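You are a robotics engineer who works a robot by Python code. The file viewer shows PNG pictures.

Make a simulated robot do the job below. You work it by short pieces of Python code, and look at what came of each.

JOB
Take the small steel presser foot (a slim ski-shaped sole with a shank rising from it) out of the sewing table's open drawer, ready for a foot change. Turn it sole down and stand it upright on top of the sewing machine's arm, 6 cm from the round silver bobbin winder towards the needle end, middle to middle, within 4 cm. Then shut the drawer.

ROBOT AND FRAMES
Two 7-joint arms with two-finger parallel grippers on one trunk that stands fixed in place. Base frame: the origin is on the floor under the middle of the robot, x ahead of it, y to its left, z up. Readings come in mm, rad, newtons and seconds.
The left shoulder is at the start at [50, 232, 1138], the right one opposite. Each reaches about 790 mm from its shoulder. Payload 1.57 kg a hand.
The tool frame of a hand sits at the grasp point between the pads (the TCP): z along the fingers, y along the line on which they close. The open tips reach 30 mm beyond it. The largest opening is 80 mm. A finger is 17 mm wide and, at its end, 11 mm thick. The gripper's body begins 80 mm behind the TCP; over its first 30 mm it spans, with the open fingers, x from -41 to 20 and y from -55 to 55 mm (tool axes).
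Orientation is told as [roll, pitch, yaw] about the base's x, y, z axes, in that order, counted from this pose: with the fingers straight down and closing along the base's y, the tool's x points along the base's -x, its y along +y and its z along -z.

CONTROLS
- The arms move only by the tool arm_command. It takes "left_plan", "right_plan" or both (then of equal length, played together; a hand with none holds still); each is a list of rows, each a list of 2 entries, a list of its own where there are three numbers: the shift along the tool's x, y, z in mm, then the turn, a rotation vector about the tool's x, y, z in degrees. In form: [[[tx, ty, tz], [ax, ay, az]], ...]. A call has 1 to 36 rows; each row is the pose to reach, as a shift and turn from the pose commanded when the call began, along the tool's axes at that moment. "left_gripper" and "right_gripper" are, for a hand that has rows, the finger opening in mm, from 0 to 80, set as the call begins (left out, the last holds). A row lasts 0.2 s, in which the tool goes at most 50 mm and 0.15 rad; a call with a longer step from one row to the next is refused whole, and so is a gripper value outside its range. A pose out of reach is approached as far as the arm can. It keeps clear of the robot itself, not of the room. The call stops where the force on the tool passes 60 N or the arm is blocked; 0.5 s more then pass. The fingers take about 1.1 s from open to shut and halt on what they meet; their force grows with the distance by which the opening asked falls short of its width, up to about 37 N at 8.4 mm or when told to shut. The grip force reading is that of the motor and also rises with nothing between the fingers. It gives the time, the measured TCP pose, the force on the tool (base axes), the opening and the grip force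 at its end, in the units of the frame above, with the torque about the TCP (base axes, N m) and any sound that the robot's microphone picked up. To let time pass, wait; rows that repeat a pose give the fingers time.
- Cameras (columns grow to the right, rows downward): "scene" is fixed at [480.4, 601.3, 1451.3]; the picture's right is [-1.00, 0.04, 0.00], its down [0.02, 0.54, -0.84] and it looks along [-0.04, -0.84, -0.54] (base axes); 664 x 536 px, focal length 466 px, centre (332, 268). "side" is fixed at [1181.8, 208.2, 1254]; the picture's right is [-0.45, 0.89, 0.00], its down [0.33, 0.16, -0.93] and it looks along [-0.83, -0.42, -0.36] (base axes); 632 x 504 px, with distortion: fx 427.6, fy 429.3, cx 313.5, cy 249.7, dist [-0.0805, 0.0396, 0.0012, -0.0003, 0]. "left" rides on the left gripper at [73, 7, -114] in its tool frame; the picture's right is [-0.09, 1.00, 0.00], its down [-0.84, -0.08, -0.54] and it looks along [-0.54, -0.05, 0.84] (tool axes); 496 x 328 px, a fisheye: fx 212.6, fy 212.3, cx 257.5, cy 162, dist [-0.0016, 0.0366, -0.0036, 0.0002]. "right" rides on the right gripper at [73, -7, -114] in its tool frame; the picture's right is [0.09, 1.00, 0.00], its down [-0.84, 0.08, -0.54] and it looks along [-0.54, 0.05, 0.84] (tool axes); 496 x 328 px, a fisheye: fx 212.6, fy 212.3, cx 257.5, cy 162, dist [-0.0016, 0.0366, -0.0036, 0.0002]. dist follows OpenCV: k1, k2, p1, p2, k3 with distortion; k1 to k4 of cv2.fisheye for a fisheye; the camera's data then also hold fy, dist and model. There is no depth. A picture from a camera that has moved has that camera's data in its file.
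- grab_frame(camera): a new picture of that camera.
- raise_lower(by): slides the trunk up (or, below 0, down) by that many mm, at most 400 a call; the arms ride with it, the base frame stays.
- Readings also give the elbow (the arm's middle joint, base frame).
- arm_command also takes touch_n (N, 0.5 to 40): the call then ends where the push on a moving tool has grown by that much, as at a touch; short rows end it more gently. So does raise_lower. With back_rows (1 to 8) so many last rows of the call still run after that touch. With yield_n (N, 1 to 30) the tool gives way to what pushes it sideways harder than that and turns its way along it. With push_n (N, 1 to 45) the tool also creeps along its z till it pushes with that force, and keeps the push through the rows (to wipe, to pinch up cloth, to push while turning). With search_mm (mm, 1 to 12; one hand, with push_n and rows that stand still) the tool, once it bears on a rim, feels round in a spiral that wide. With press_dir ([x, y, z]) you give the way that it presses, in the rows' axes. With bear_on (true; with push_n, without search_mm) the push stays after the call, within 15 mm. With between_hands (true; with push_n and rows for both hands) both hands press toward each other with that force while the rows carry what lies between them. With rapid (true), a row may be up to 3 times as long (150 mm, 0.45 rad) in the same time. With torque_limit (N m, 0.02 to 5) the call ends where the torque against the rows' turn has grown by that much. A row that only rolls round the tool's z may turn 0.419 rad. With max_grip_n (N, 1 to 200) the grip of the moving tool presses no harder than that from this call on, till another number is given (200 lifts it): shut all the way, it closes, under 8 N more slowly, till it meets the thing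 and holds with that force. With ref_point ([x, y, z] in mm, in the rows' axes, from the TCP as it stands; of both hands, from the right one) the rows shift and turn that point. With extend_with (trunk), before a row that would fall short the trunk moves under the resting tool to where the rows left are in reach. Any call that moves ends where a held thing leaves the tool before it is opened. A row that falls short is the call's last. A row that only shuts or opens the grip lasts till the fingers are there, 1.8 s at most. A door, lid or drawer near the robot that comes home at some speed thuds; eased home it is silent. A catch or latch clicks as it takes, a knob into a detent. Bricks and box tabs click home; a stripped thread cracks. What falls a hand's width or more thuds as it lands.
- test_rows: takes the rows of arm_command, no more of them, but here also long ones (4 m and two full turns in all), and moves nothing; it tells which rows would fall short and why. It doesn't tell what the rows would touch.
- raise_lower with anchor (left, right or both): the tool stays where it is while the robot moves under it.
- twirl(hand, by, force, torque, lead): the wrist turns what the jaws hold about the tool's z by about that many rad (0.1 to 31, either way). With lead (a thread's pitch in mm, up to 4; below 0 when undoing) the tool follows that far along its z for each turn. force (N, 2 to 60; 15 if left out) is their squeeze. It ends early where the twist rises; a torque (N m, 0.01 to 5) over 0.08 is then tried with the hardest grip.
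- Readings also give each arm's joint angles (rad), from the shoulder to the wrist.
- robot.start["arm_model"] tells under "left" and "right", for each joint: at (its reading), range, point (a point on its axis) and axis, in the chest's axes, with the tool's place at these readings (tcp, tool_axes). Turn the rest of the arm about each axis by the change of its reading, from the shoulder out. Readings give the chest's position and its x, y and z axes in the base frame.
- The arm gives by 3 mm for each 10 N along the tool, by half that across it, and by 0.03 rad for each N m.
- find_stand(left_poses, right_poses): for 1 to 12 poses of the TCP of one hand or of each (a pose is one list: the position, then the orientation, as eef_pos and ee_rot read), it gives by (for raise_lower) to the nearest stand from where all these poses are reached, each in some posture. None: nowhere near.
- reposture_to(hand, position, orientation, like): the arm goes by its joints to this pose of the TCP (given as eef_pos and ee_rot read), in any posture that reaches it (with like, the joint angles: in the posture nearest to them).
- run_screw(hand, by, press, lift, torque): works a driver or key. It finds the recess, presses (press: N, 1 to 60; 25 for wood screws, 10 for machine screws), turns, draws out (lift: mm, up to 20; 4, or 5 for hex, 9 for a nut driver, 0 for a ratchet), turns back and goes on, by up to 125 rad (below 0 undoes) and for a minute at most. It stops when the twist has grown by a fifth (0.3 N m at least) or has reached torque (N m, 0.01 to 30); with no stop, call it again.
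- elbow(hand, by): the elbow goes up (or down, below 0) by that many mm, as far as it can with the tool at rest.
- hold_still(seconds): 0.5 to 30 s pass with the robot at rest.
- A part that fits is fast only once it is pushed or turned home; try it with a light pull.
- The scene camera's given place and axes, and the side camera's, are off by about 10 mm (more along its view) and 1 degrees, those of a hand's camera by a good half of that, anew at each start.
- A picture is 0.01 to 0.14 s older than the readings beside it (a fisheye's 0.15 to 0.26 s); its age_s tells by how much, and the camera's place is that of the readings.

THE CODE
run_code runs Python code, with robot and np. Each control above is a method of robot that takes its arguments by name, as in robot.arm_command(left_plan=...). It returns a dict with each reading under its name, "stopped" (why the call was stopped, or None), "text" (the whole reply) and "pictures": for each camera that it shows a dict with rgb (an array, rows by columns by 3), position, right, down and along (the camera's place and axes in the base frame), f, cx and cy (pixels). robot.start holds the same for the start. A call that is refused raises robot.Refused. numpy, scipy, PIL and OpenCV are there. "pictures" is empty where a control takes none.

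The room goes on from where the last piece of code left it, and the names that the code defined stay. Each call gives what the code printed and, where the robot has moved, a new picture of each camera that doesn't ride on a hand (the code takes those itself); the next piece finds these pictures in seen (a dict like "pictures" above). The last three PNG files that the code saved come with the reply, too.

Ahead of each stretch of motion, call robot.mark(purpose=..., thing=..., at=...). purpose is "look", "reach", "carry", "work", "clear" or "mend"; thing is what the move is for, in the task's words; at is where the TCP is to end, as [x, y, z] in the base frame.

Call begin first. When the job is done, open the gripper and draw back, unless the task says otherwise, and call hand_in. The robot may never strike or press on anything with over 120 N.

Request:
begin()

```text
The code runs in /workdir/runs/start0.
time: 0.0
left_eef_pos: [342.1, 63.3, 1264.9]
left_ee_rot: [-0.001, 0.0, 0.001]
left_force: [0.6, -0.8, 0.5]
left_ft_torque: [0.02, 0.0, -0.01]
left_gripper_width: 80.1
left_gripper_force: 0.1
left_joint angles: [2.358, 0.3, -1.461, 1.353, -0.848, 2.011, -1.876]
left_elbow: [251.6, 299.3, 1342.3]
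right_eef_pos: [420.0, -306.1, 1261.0]
right_ee_rot: [0.001, 0.001, 0.001]
right_force: [0.5, 0.5, -0.8]
right_ft_torque: [0.0, -0.01, 0.02]
right_gripper_width: 79.7
right_gripper_force: 0.0
right_joint angles: [-0.45, 2.539, 0.817, 1.183, 2.351, -1.927, 0.374]
right_elbow: [172.6, -386.1, 1358.9]
trunk travel left (down, up): [-306.0, 136.0]
chest position: [0.6, 0.2, 1138.5]
chest axes: [[1.0, 0.0002, 0.0], [-0.0002, 1.0, 0.0], [0.0, 0.0, 1.0]]
at 0 s; pictures: scene, side
```

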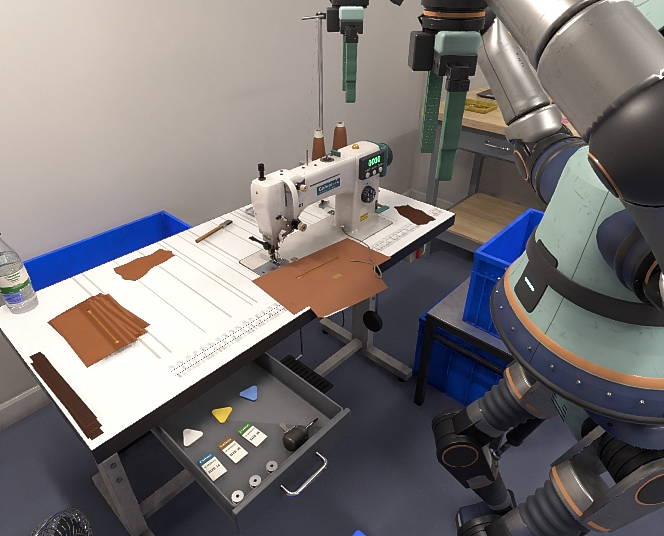

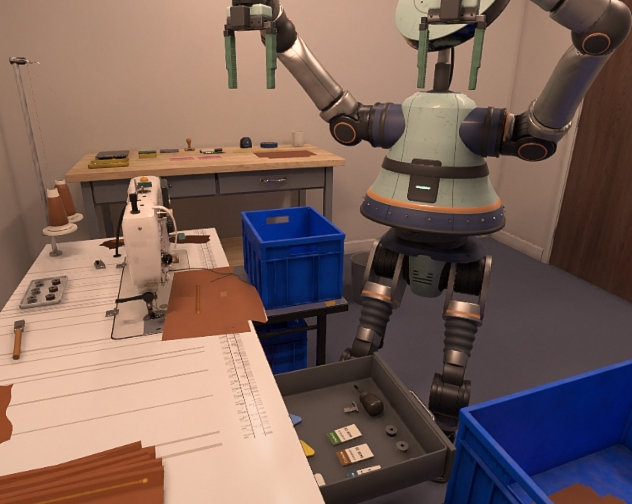

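```python
import numpy as np, cv2
from PIL import Image
print(robot.start.keys())
print(robot.start['arm_model'])
P={}
for c in ['scene','side','left','right']:
    r=robot.grab_frame(camera=c)
    P[c]=r['pictures'][c]
    print(c,{k:v for k,v in P[c].items() if k!='rgb'})
def crop(p,box,s,name):
    im=Image.fromarray(p['rgb']).crop(box)
    im=im.resize((im.width*s,im.height*s),Image.BICUBIC); im.save(name)
crop(P['scene'],(150,340,370,530),5,'a.png')
crop(P['side'],(270,345,470,504),5,'b.png')
Image.fromarray(np.vstack([P['left']['rgb'],P['right']['rgb']])).resize((992,1312),Image.BICUBIC).save('c.png')
```

```text
dict_keys(['stopped', 'text', 'time', 'left_eef_pos', 'left_ee_rot', 'left_force', 'left_ft_torque', 'left_gripper_width', 'left_gripper_force', 'left_joint angles', 'left_elbow', 'right_eef_pos', 'right_ee_rot', 'right_force', 'right_ft_torque', 'right_gripper_width', 'right_gripper_force', 'right_joint angles', 'right_elbow', 'trunk travel left (down, up)', 'chest position', 'chest axes', 'pictures', 'arm_model'])
{'left': {'at': [2.35777, 0.30037, -1.46102, 1.35211, -0.84823, 2.00992, -1.87675], 'range': [[-1.15192, 2.96706], [-0.40143, 2.56563], [-2.56563, 2.56563], [0.03491, 2.51327], [-2.86234, 2.86234], [-2.00713, 2.00713], [-3.00197, 3.00197]], 'point': [[50.0, 167.7, 0.0], [50.0, 232.1, 0.0], [109.6, 258.2, 59.8], [251.2, 300.2, 204.9], [288.7, 231.5, 255.7], [341.7, 64.3, 338.2], [341.7, 64.3, 283.2]], 'axis': [[0.0, -1.0, 0.0], [-0.7082, 0.0, 0.706], [-0.6744, -0.2959, -0.6765], [0.7268, -0.1046, -0.6788], [-0.2733, 0.8627, -0.4255], [0.9533, 0.302, 0.0], [-0.0001, 0.0004, 1.0]], 'slides': [False, False, False, False, False, False, False], 'tcp': [341.7, 64.2, 128.2], 'tool_axes': [[-1.0, -0.0008, -0.0001], [-0.0008, 1.0, -0.0004], [0.0001, -0.0004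, -1.0]]}, 'right': {'at': [-0.44942, 2.53858, 0.81594, 1.18351, 2.35026, -1.92702, 0.37315], 'range': [[-1.15192, 2.96706], [-0.40143, 2.56563], [-2.56563, 2.56563], [0.03491, 2.51327], [-2.86234, 2.86234], [-2.00713, 2.00713], [-3.00197, 3.00197]], 'point': [[50.0, -167.7, 0.0], [50.0, -232.1, 0.0], [81.6, -282.2, 65.5], [171.3, -387.1, 220.0], [251.5, -371.0, 265.0], [420.7, -304.9, 332.6], [420.7, -304.9, 277.6]], 'axis': [[0.0, -1.0, 0.0], [-0.9007, 0.0, 0.4345], [0.3579, -0.5671, 0.7419], [-0.4873, 0.5643, 0.6664], [0.8727, 0.3413, 0.3491], [0.3641, -0.9313, 0.0002], [0.0003, -0.0001, -1.0]], 'slides': [False, False, False, False, False, False, False], 'tcp': [420.7, -304.9, 122.6], 'tool_axes': [[-1.0, 0.0005, -0.0003], [0.0005, 1.0, -0.0001], [0.0003, -0.0001, -1.0]]}}
scene {'position': array([ 480.4,  601.3, 1451.3]), 'right': array([-0.999 ,  0.0444,  0.    ]), 'down': array([ 0.0241,  0.543 , -0.8394]), 'along': array([-0.0373, -0.8386, -0.5435]), 'f': 466.0, 'cx': 332.0, 'cy': 268.0, 'age_s': 0.128}
side {'position': array([1181.8,  208.2, 1254. ]), 'right': array([-0.4513,  0.8924,  0.    ]), 'down': array([ 0.3257,  0.1648, -0.931 ]), 'along': array([-0.8308, -0.4202, -0.365 ]), 'f': 427.6, 'cx': 313.5, 'cy': 249.7, 'fy': 429.3, 'dist': array([-0.0805,  0.0396,  0.0012, -0.0003,  0.    ]), 'model': 'radial', 'age_s': 0.119}
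left {'position': array([ 268.2,   72.6, 1381.9]), 'right': array([9.090e-02, 9.958e-01, 7.000e-04]), 'down': array([ 0.8373, -0.0768,  0.5413]), 'along': array([ 0.5391, -0.0485, -0.8409]), 'f': 212.6, 'cx': 257.5, 'cy': 162.0, 'fy': 212.3, 'dist': array([-0.0016,  0.0366, -0.0036,  0.0002]), 'model': 'fisheye', 'age_s': 0.178}
right {'position': array([ 346.7, -310.5, 1375.5]), 'right': array([-9.190e-02,  9.958e-01, -4.000e-04]), 'down': array([0.8362, 0.0775, 0.5429]), 'along': array([ 0.5406,  0.0495, -0.8398]), 'f': 212.6, 'cx': 257.5, 'cy': 162.0, 'fy': 212.3, 'dist': array([-0.0016,  0.0366, -0.0036,  0.0002]), 'model': 'fisheye', 'age_s': 0.169}
at 0 s; pictures: a.png, b.png, c.png
```

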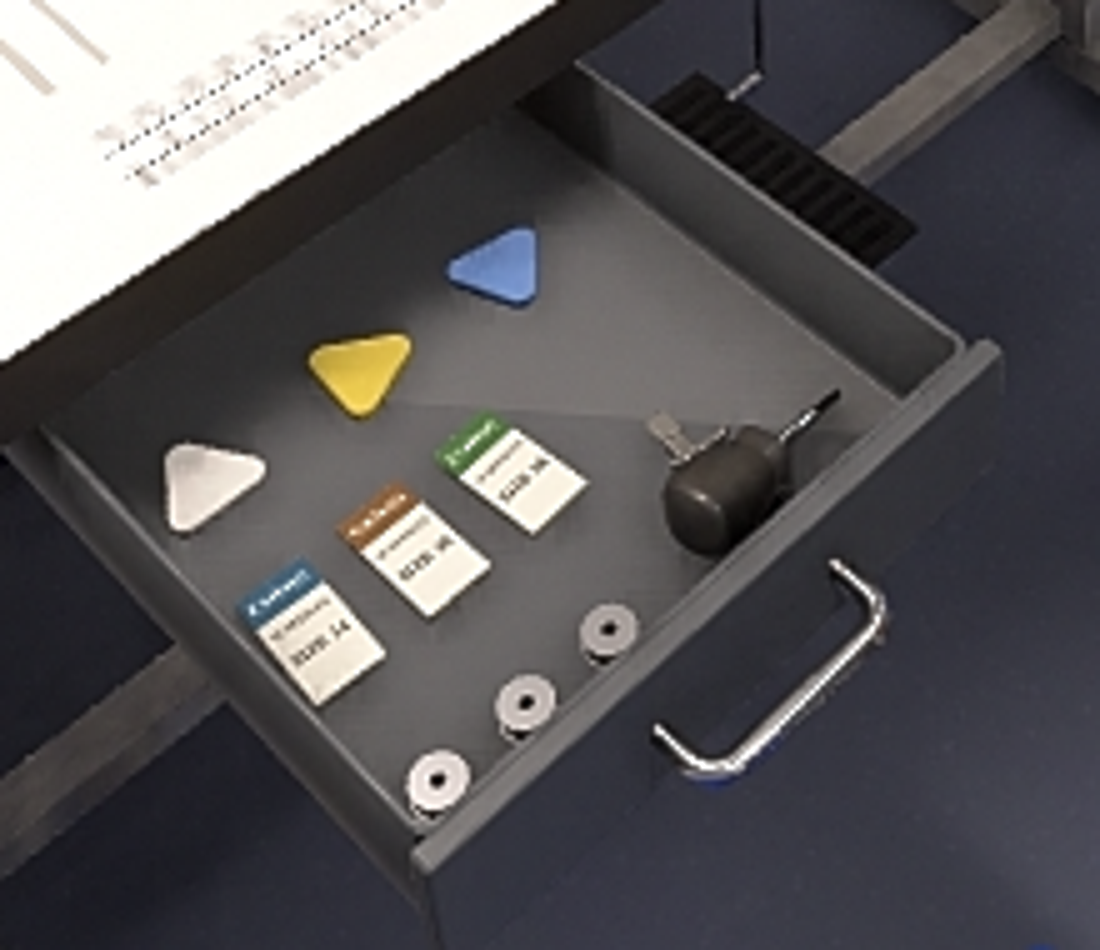

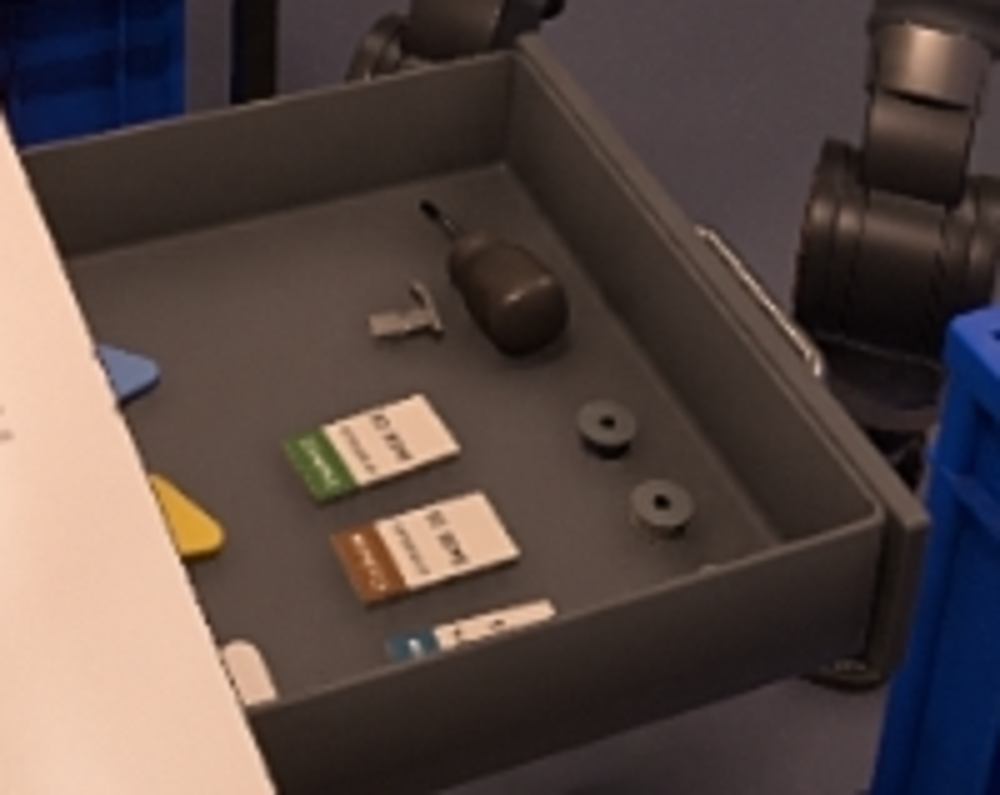

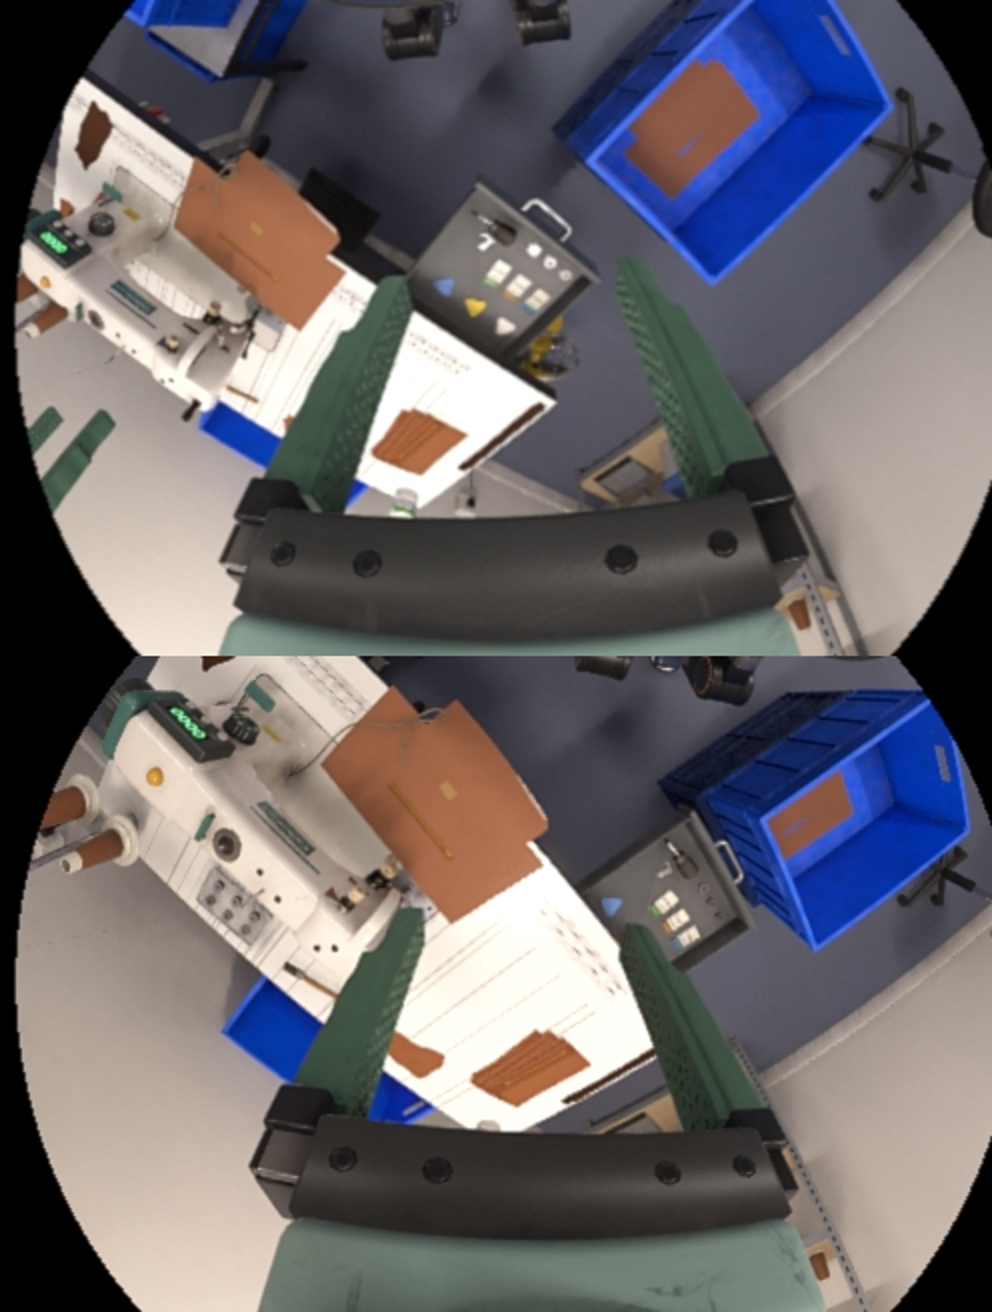

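```python
from scipy.spatial.transform import Rotation as Rot
from scipy.optimize import least_squares
def KD(p):
    K=np.array([[p['f'],0,p['cx']],[0,p.get('fy',p['f']),p['cy']],[0,0,1.]])
    return K,np.array(p.get('dist',np.zeros(5)),float),p.get('model','radial')
def Rc(p):
    M=np.array([p['right'],p['down'],p['along']]).T
    U,_,V=np.linalg.svd(M); return U@V
def ray(p,uv):
    K,D,m=KD(p); pt=np.array([[uv]],float)
    n=(cv2.fisheye.undistortPoints(pt,K,D) if m=='fisheye' else cv2.undistortPoints(pt,K,D))[0,0]
    d=Rc(p)@np.array([n[0],n[1],1]); return np.array(p['position'],float),d/np.linalg.norm(d)
def proj(p,X):
    K,D,m=KD(p); X=np.atleast_2d(np.array(X,float)); Xc=(X-p['position'])@Rc(p)
    if m=='fisheye':
        r=np.hypot(Xc[:,0],Xc[:,1]); th=np.arctan2(r,Xc[:,2]); td=th*(1+D[0]*th**2+D[1]*th**4+D[2]*th**6+D[3]*th**8)
        o=np.stack([K[0,0]*td*Xc[:,0]/np.maximum(r,1e-9)+K[0,2],K[1,1]*td*Xc[:,1]/np.maximum(r,1e-9)+K[1,2]],1)
    else: o=cv2.projectPoints(Xc.reshape(-1,1,3),np.zeros(3),np.zeros(3),K,D)[0][:,0]
    return o
def tri(obs):
    A=np.zeros((3,3));b=np.zeros(3)
    for p,uv in obs:
        o,d=ray(p,uv); M=np.eye(3)-np.outer(d,d); A+=M;b+=M@o
    X=np.linalg.solve(A,b)
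    return X.round(1),[ (proj(p,X)[0]-uv).round(1).tolist() for p,uv in obs]
def onz(p,uv,z):
    o,d=ray(p,uv); return o+d*(z-o[2])/d[2]
from PIL import ImageDraw
def cropg(p,box,s,name=None,step=10,gain=1.0):
    a=p['rgb'].astype(float)
    a=np.clip(255*(a/255)**(1/gain),0,255).astype(np.uint8)
    im=Image.fromarray(a).crop(box)
    im=im.resize((im.width*s,im.height*s),Image.BICUBIC); d=ImageDraw.Draw(im)
    for x in range((box[0]//step+1)*step,box[2],step):
        X=(x-box[0]+.5)*s; d.line([X,0,X,8],fill=(255,255,0)); d.text((X+2,8),str(x),fill=(255,255,0))
    for y in range((box[1]//step+1)*step,box[3],step):
        Y=(y-box[1]+.5)*s; d.line([0,Y,8,Y],fill=(255,255,0)); d.text((10,Y-4),str(y),fill=(255,255,0))
    if name: im.save(name)
    return im
def hcat(ims,name):
    W=sum(i.width for i in ims);H=max(i.height for i in ims);o=Image.new('RGB',(W,H));x=0
    for i in ims:o.paste(i,(x,0));x+=i.width
    o.save(name)
hcat([cropg(P['scene'],(270,410,325,460),14,gain=1.3),cropg(P['side'],(335,378,390,428),14,gain=1.5)],'a.png')
hcat([cropg(P['scene'],(240,120,400,280),6),cropg(P['side'],(100,165,190,325),6)],'b.png')
hcat([cropg(P['right'],(40,10,220,180),5),cropg(P['left'],(0,90,140,220),5)],'c.png')
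```

```text
at 0 s; pictures: a.png, b.png, c.png
```

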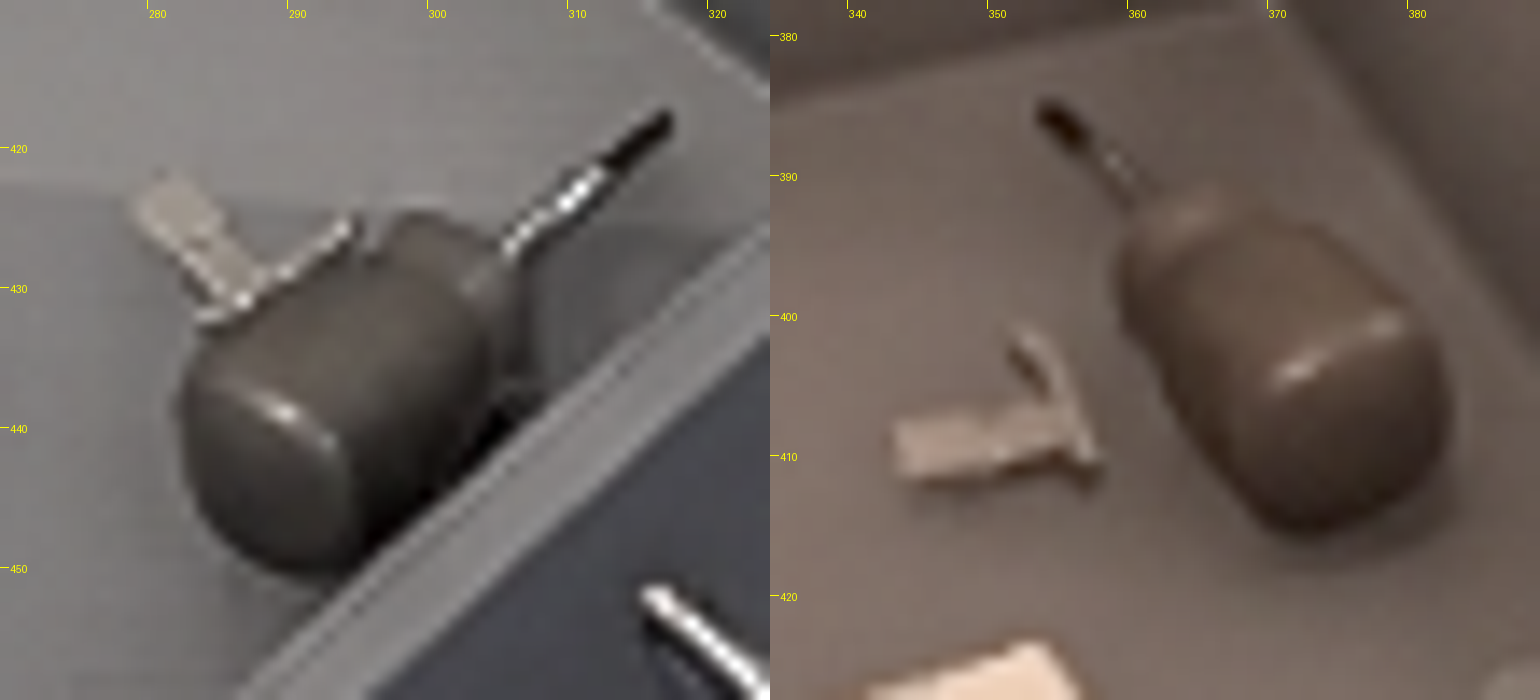

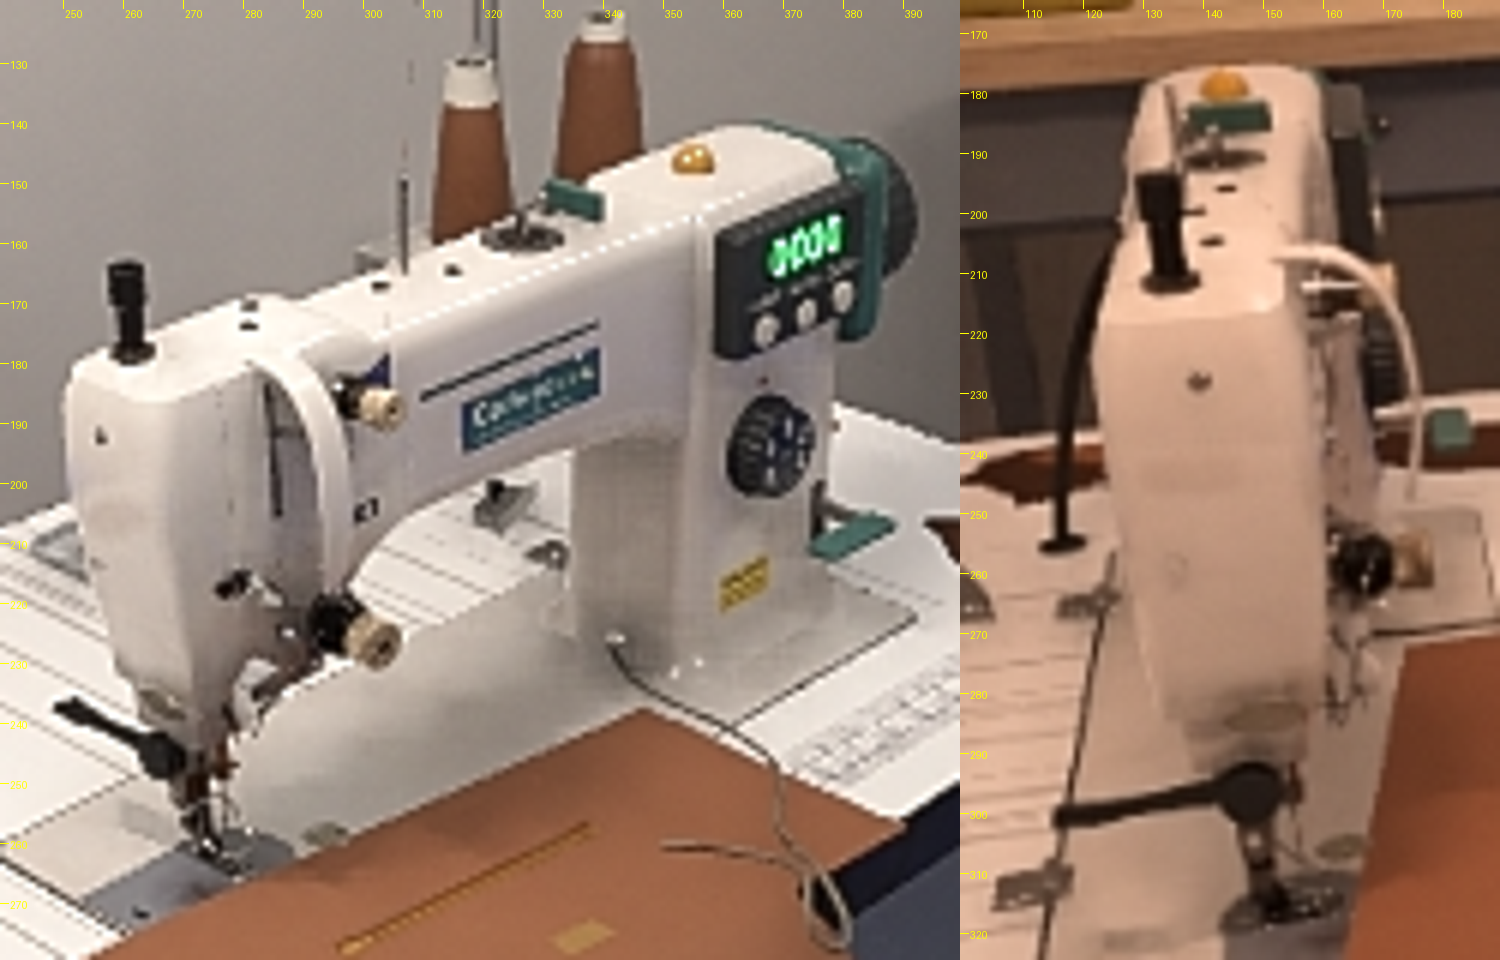

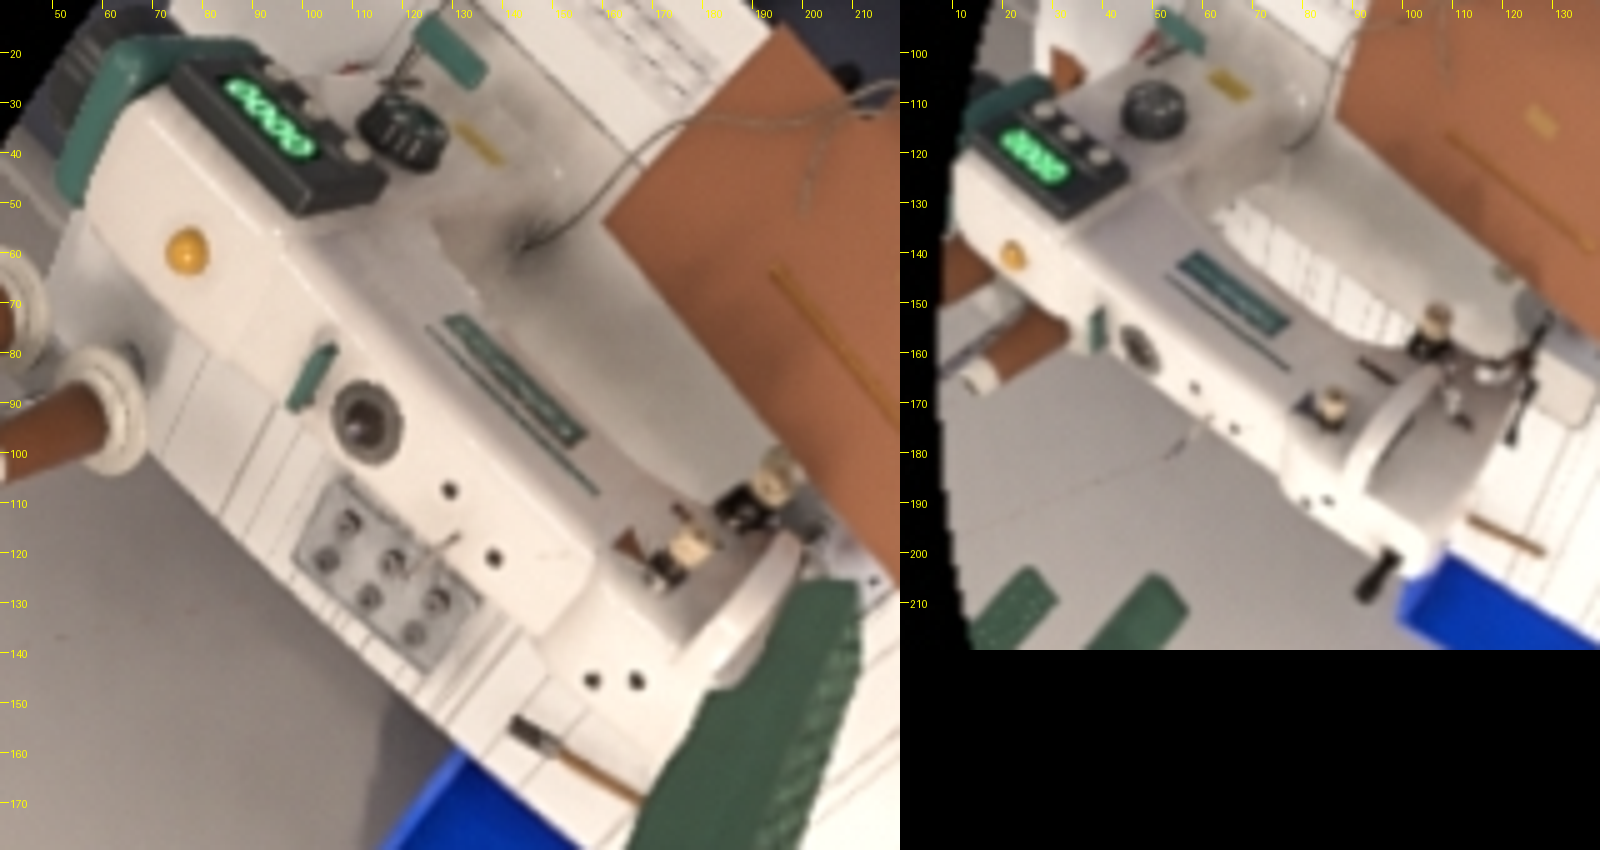

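```python
hcat([cropg(P['left'],(195,80,310,195),7),cropg(P['right'],(280,65,390,175),7)],'a.png')
cropg(P['scene'],(140,330,370,536),6,'b.png',gain=1.3)
cropg(P['side'],(260,340,470,504),7,'c.png',gain=1.5)
```

```text
at 0 s; pictures: a.png, b.png, c.png
```

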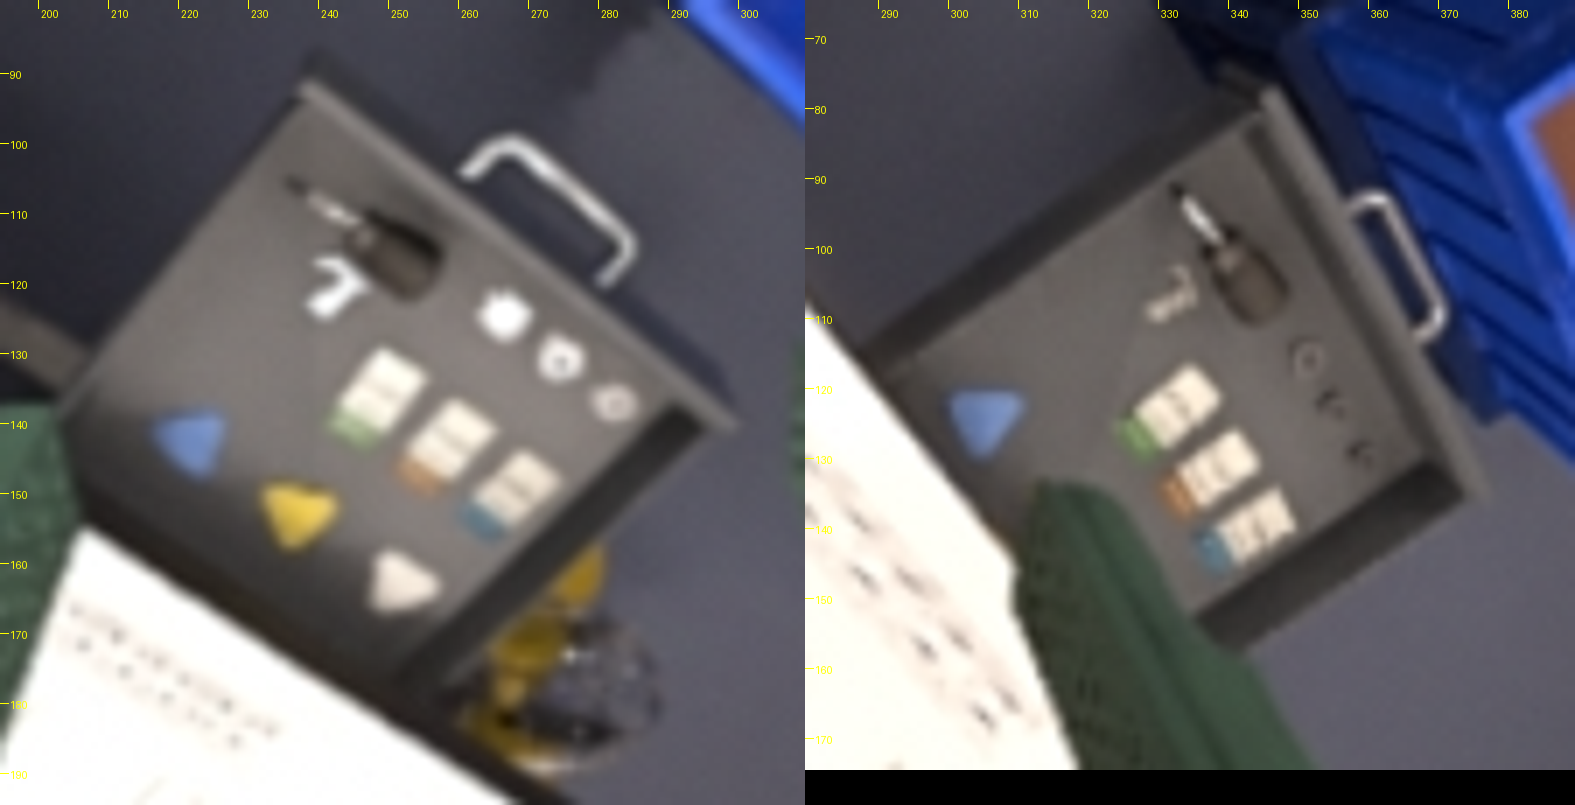

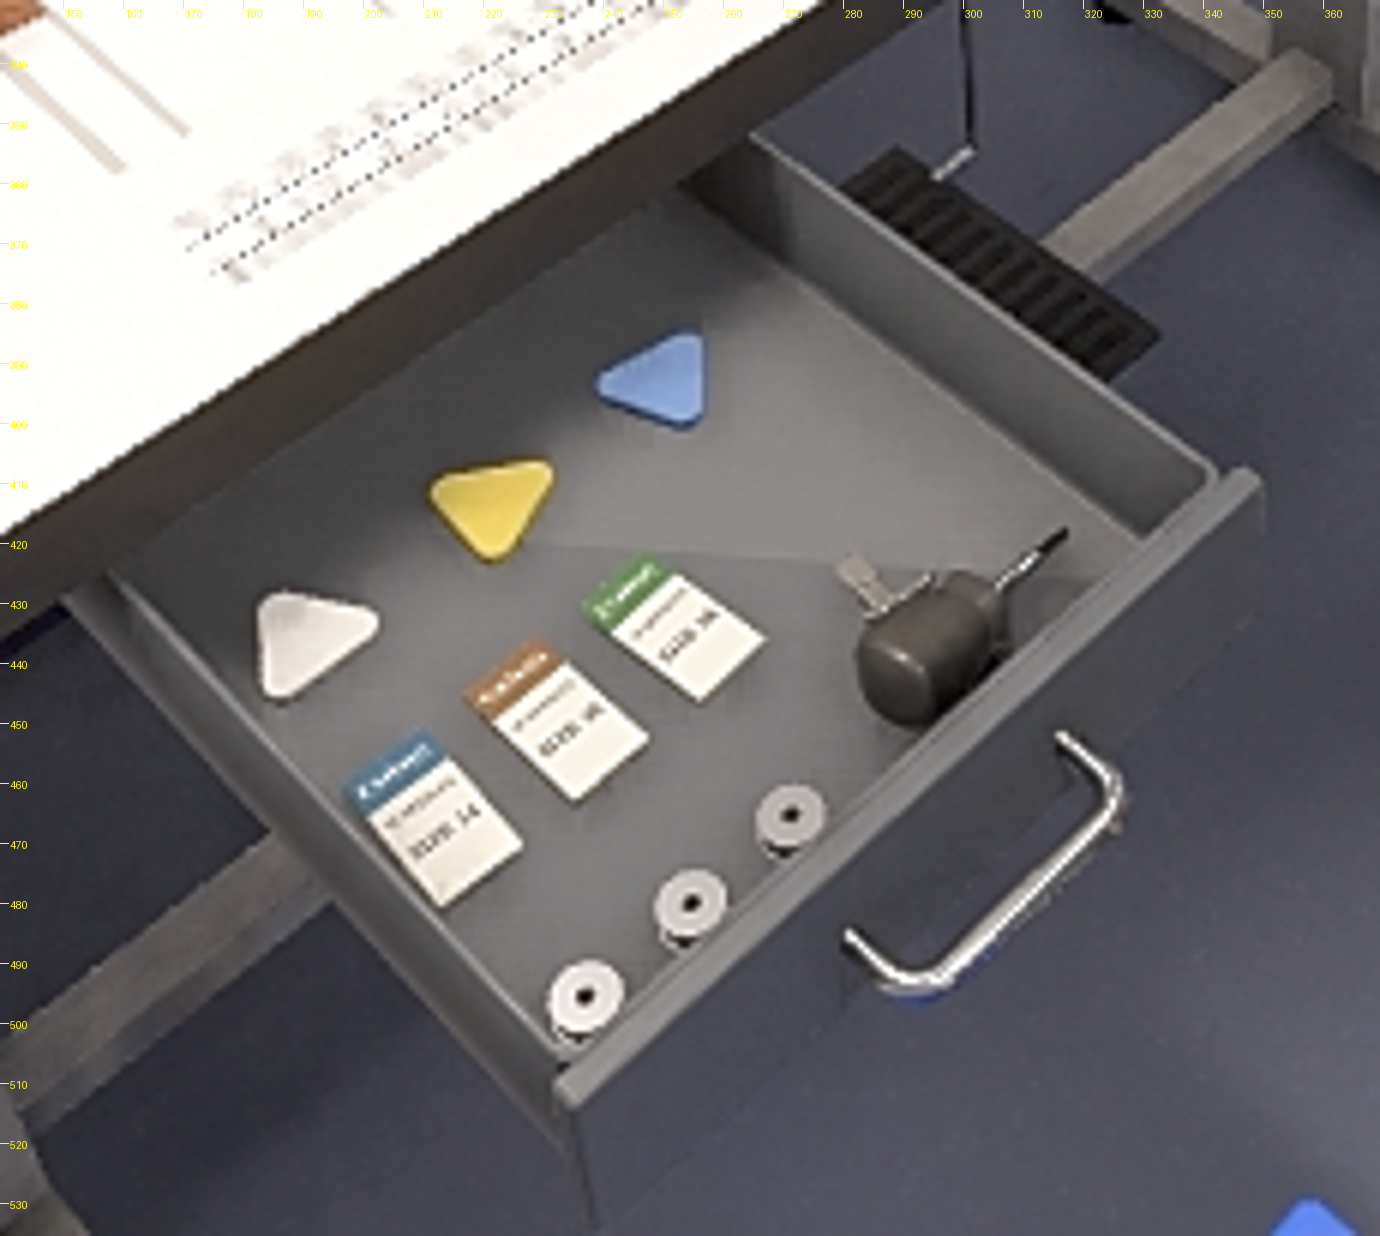

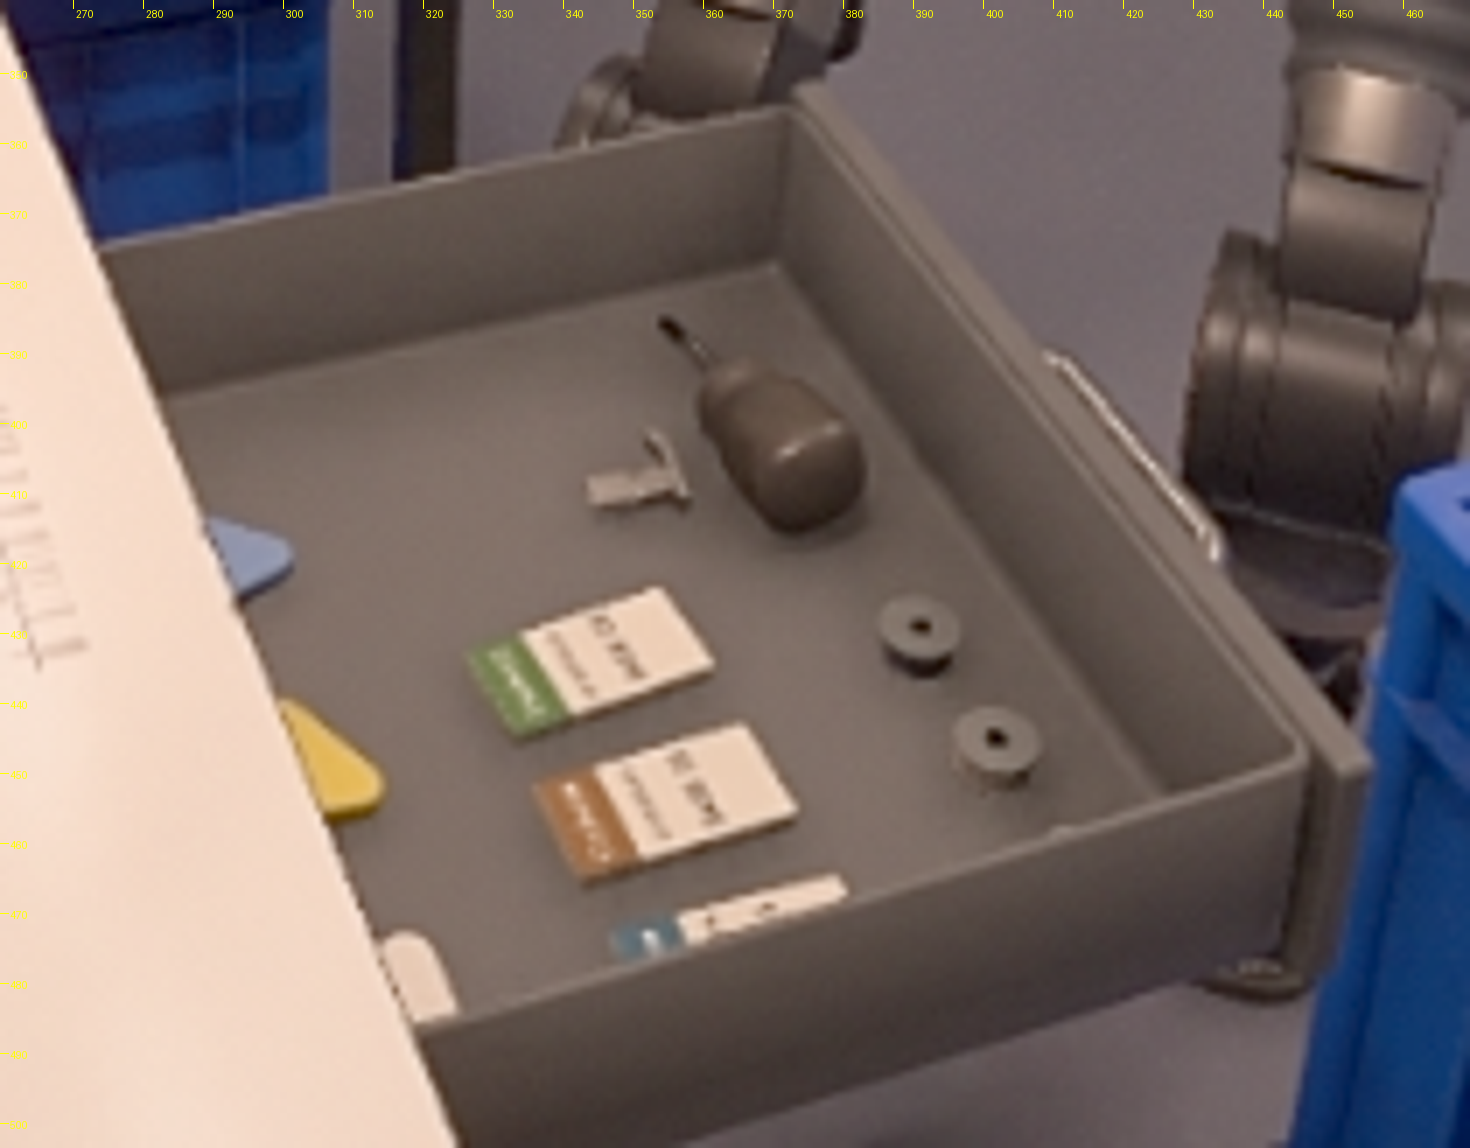

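```python
OBS={
'bob1':dict(scene=(271.3,465.3),side=(391.1,428.9),left=(266.5,124.5),right=(351.1,115.6)),
'bob2':dict(scene=(254.7,480.0),side=(401.8,444.9),left=(274.6,130.8),right=(354.9,122.1)),
'bob3':dict(scene=(237,495.5),left=(282.2,137.1),right=(358.9,129.2)),
'g1':dict(scene=(267.3,435.8),side=(353.9,423.4),left=(249.2,129.1),right=(335.2,116.5)),
'g2':dict(scene=(256.2,446.3),side=(361.5,434.1),left=(255.6,133.5),right=(338.9,121.4)),
'g3':dict(scene=(247.2,421.5),side=(325.6,432.5)),
'g4':dict(scene=(236.2,430.7),side=(333.5,444.8)),
'b1':dict(scene=(247.8,452.5),side=(365.9,442.8),left=(259.4,136.4),right=(341.4,125.8)),
'b2':dict(scene=(235.7,463.2),side=(373.6,455.1),left=(265.5,140.8),right=(344.5,130.8)),
'b3':dict(scene=(228.5,436.2),side=(335.5,451.6)),
'b4':dict(scene=(216.7,445.7),side=(343.1,465.1)),
'u1':dict(scene=(226.7,470.3),side=(379.4,464.5),left=(268.9,143.8),right=(347.2,134.2)),
'u2':dict(scene=(213.3,480.8),left=(274.6,147.9),right=(349.8,139.5)),
'sdtip':dict(scene=(317.2,418),side=(354.1,384.9),left=(235.6,105.4),right=(332.2,91.1)),
'panR':dict(scene=(348.3,408.2),side=(374.6,352.1),left=(237.8,91.9),right=(345.5,77.6)),
'panL':dict(scene=(233.3,511.8),side=(452.8,449.1),left=(299.5,140.5),right=(376.6,135.5)),
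'hR':dict(scene=(316.2,452.2),left=(260.8,104.8)),
'hL':dict(scene=(280.8,485),left=(280.5,120.2)),
'cblue':dict(scene=(250,392.8),left=(222.2,142.5),right=(305.4,124.2)),
'cyel':dict(scene=(221.5,413.3),left=(236.8,152.6)),
'cwh':dict(scene=(190.3,435.7),left=(251.5,162.8)),
'winder':dict(scene=(326.5,159.3),side=(143.2,190.8),right=(112.9,93.9),left=(47.5,159.5)),
'h1':dict(scene=(315,164.5),side=(143.8,195.8),right=(129.5,107.5),left=(58.5,167.1)),
'h2':dict(scene=(302.8,167.3),side=(138.7,199.7),right=(138.3,121.1),left=(66.3,175.3)),
'h3':dict(scene=(281.2,170.3),right=(157.9,145.7),left=(80.5,190.1)),
'h4':dict(scene=(281,173.8),side=(141.5,204.7),right=(166.9,145.7),left=(85.1,189.7)),
'amber':dict(scene=(354.8,145.8),side=(143.5,178.8),right=(76.9,59.9),left=(22.1,140.7)),
'knob':dict(scene=(260.5,163.7),side=(132.7,193.8),left=(92.5,209.1)),
'lc':dict(scene=(346.7,237.5),right=(160.1,53.5),left=(86.7,112.9)),
'tape':dict(scene=(336.7,275.7),left=(127.7,113.9),right=(223.7,66.8)),
'f_top':dict(scene=(280.3,422.8),side=(343.5,409.7),left=(240,124),right=(328.6,109.6)),
'f_heel':dict(scene=(283.5,432.4),side=(357.6,410.8)),
'f_toe':dict(scene=(294.3,425.2),side=(352.3,401)),
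}
for k,o in OBS.items(): print(k,*tri([(P[c],uv) for c,uv in o.items()]))
hcat([cropg(P['scene'],(320,40,480,200),5),cropg(P['side'],(215,20,290,100),6),cropg(P['side'],(405,20,490,100),6)],'a.png')
for h in ['left','right']:
    c=np.array(robot.start[h+'_eef_pos'])
    for s in (-1,1):
        X=c+[0,s*45.5,-30]; print(h,s,[proj(P[k],X).round(1) for k in P])
```

```text
bob1 [570.5  67.2 660.1] [[0.1, 3.2], [3.0, -0.7], [-3.1, 0.1], [0.4, 1.0]]
bob2 [597.7  94.8 657.8] [[0.9, 3.5], [2.6, -0.5], [-3.3, -0.3], [0.7, 1.8]]
bob3 [624.5 124.2 659.8] [[1.7, 3.4], [-2.7, -0.6], [1.3, 2.0]]
g1 [584.4   1.2 658.8] [[-0.7, 3.5], [4.4, -1.2], [-3.3, 0.3], [-0.2, 1.0]]
g2 [603.6  23.2 657.9] [[-0.2, 3.2], [4.1, -0.8], [-3.2, -0.1], [0.0, 1.4]]
g3 [629.  -47.  653.1] [[-0.2, 0.7], [-0.4, -0.7]]
g4 [649.1 -22.6 654. ] [[-0.4, 1.4], [-0.9, -1.3]]
b1 [618.6  37.2 657.9] [[-0.3, 3.6], [4.0, -1.3], [-3.0, 0.3], [-0.2, 1.0]]
b2 [638.8  58.3 656.9] [[-0.1, 3.6], [3.8, -1.0], [-3.1, 0.0], [0.1, 1.2]]
b3 [662.7 -11.7 654. ] [[-0.2, 0.7], [-0.4, -0.7]]
b4 [683.   11.  654.3] [[-0.4, 1.2], [-0.8, -1.2]]
u1 [652.7  72.8 657. ] [[0.3, 3.7], [3.4, -1.6], [-2.4, -0.1], [-0.3, 1.4]]
u2 [670.8  94.7 661.6] [[1.7, 3.1], [-2.1, 0.1], [1.0, 1.3]]
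sdtip [486.5 -36.1 663.9] [[-1.9, 2.6], [4.8, -0.7], [-3.4, 0.5], [-0.2, 0.1]]
panR [424.5 -16.9 713.3] [[-2.0, 2.6], [3.9, -0.6], [-3.9, -0.0], [0.3, 0.5]]
panL [619.6 180.8 707.8] [[0.9, 3.7], [2.1, -0.5], [-3.2, -0.5], [0.9, 1.7]]
hR [483.9  63.9 697.5] [[1.0, 0.5], [-0.2, 0.6]]
hL [545.6 126.7 698.1] [[1.3, 0.8], [-0.2, 0.7]]
cblue [ 625.5 -104.5  668.6] [[0.8, 2.9], [-2.5, 0.3], [1.4, 1.0]]
cyel [673.8 -45.3 680.3] [[2.1, 1.6], [-0.4, 1.3]]
cwh [726.5   5.9 679.1] [[2.2, 1.7], [-0.4, 1.3]]
winder [ 451.  -612.7 1002. ] [[-3.6, 4.4], [7.4, 2.7], [-5.2, 1.1], [-3.3, 2.5]]
h1 [ 482.7 -575.3 1001.5] [[-3.6, 4.6], [7.9, 2.5], [-5.3, 1.5], [-3.3, 2.5]]
h2 [ 514.2 -557.8 1001.5] [[-3.5, 4.4], [8.1, 2.6], [-5.0, 2.0], [-3.3, 2.3]]
h3 [ 555.  -491.7 1022.6] [[0.8, 3.5], [1.3, 0.8], [-2.7, 1.7]]
h4 [ 565.5 -491.2 1011. ] [[-3.0, 4.6], [8.6, 2.5], [-4.7, 2.5], [-3.4, 2.3]]
amber [ 368.6 -699.6 1007.1] [[-4.0, 5.0], [7.0, 2.8], [-6.2, 0.6], [-3.4, 2.6]]
knob [ 611.9 -468.6 1047.9] [[-3.5, 4.0], [5.3, 2.5], [-5.1, 2.6]]
lc [ 386.9 -576.9  783.3] [[-0.6, 2.5], [1.8, -1.1], [-2.8, 1.5]]
tape [ 426.3 -392.   776.4] [[-0.8, 2.3], [-2.7, 1.0], [1.8, -0.8]]
f_top [560.6 -30.4 658.7] [[-0.9, 3.0], [4.2, -0.6], [-3.3, 0.3], [0.0, 0.8]]
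f_heel [552.  -13.9 656. ] [[-0.2, 0.9], [-0.5, -0.7]]
f_toe [530.3 -33.1 654.8] [[-0.1, 0.2], [-0.1, -0.2]]
left -1 [array([[417.5, 162.5]]), array([[425.6,  95.2]]), array([[197.8, 145.3]]), array([[523.2, 117.6]])]
left 1 [array([[433.1, 190.5]]), array([[476.3,  96.6]]), array([[312.1, 135.8]]), array([[543.3, 129.4]])]
right -1 [array([[341.1,  99. ]]), array([[238.5,  95.6]]), array([[ 25.6, 206.2]]), array([[195.9, 135.7]])]
right 1 [array([[344.2, 111. ]]), array([[275.9,  95.9]]), array([[ 51.3, 208. ]]), array([[312.1, 145.2]])]
at 0 s; pictures: a.png
```

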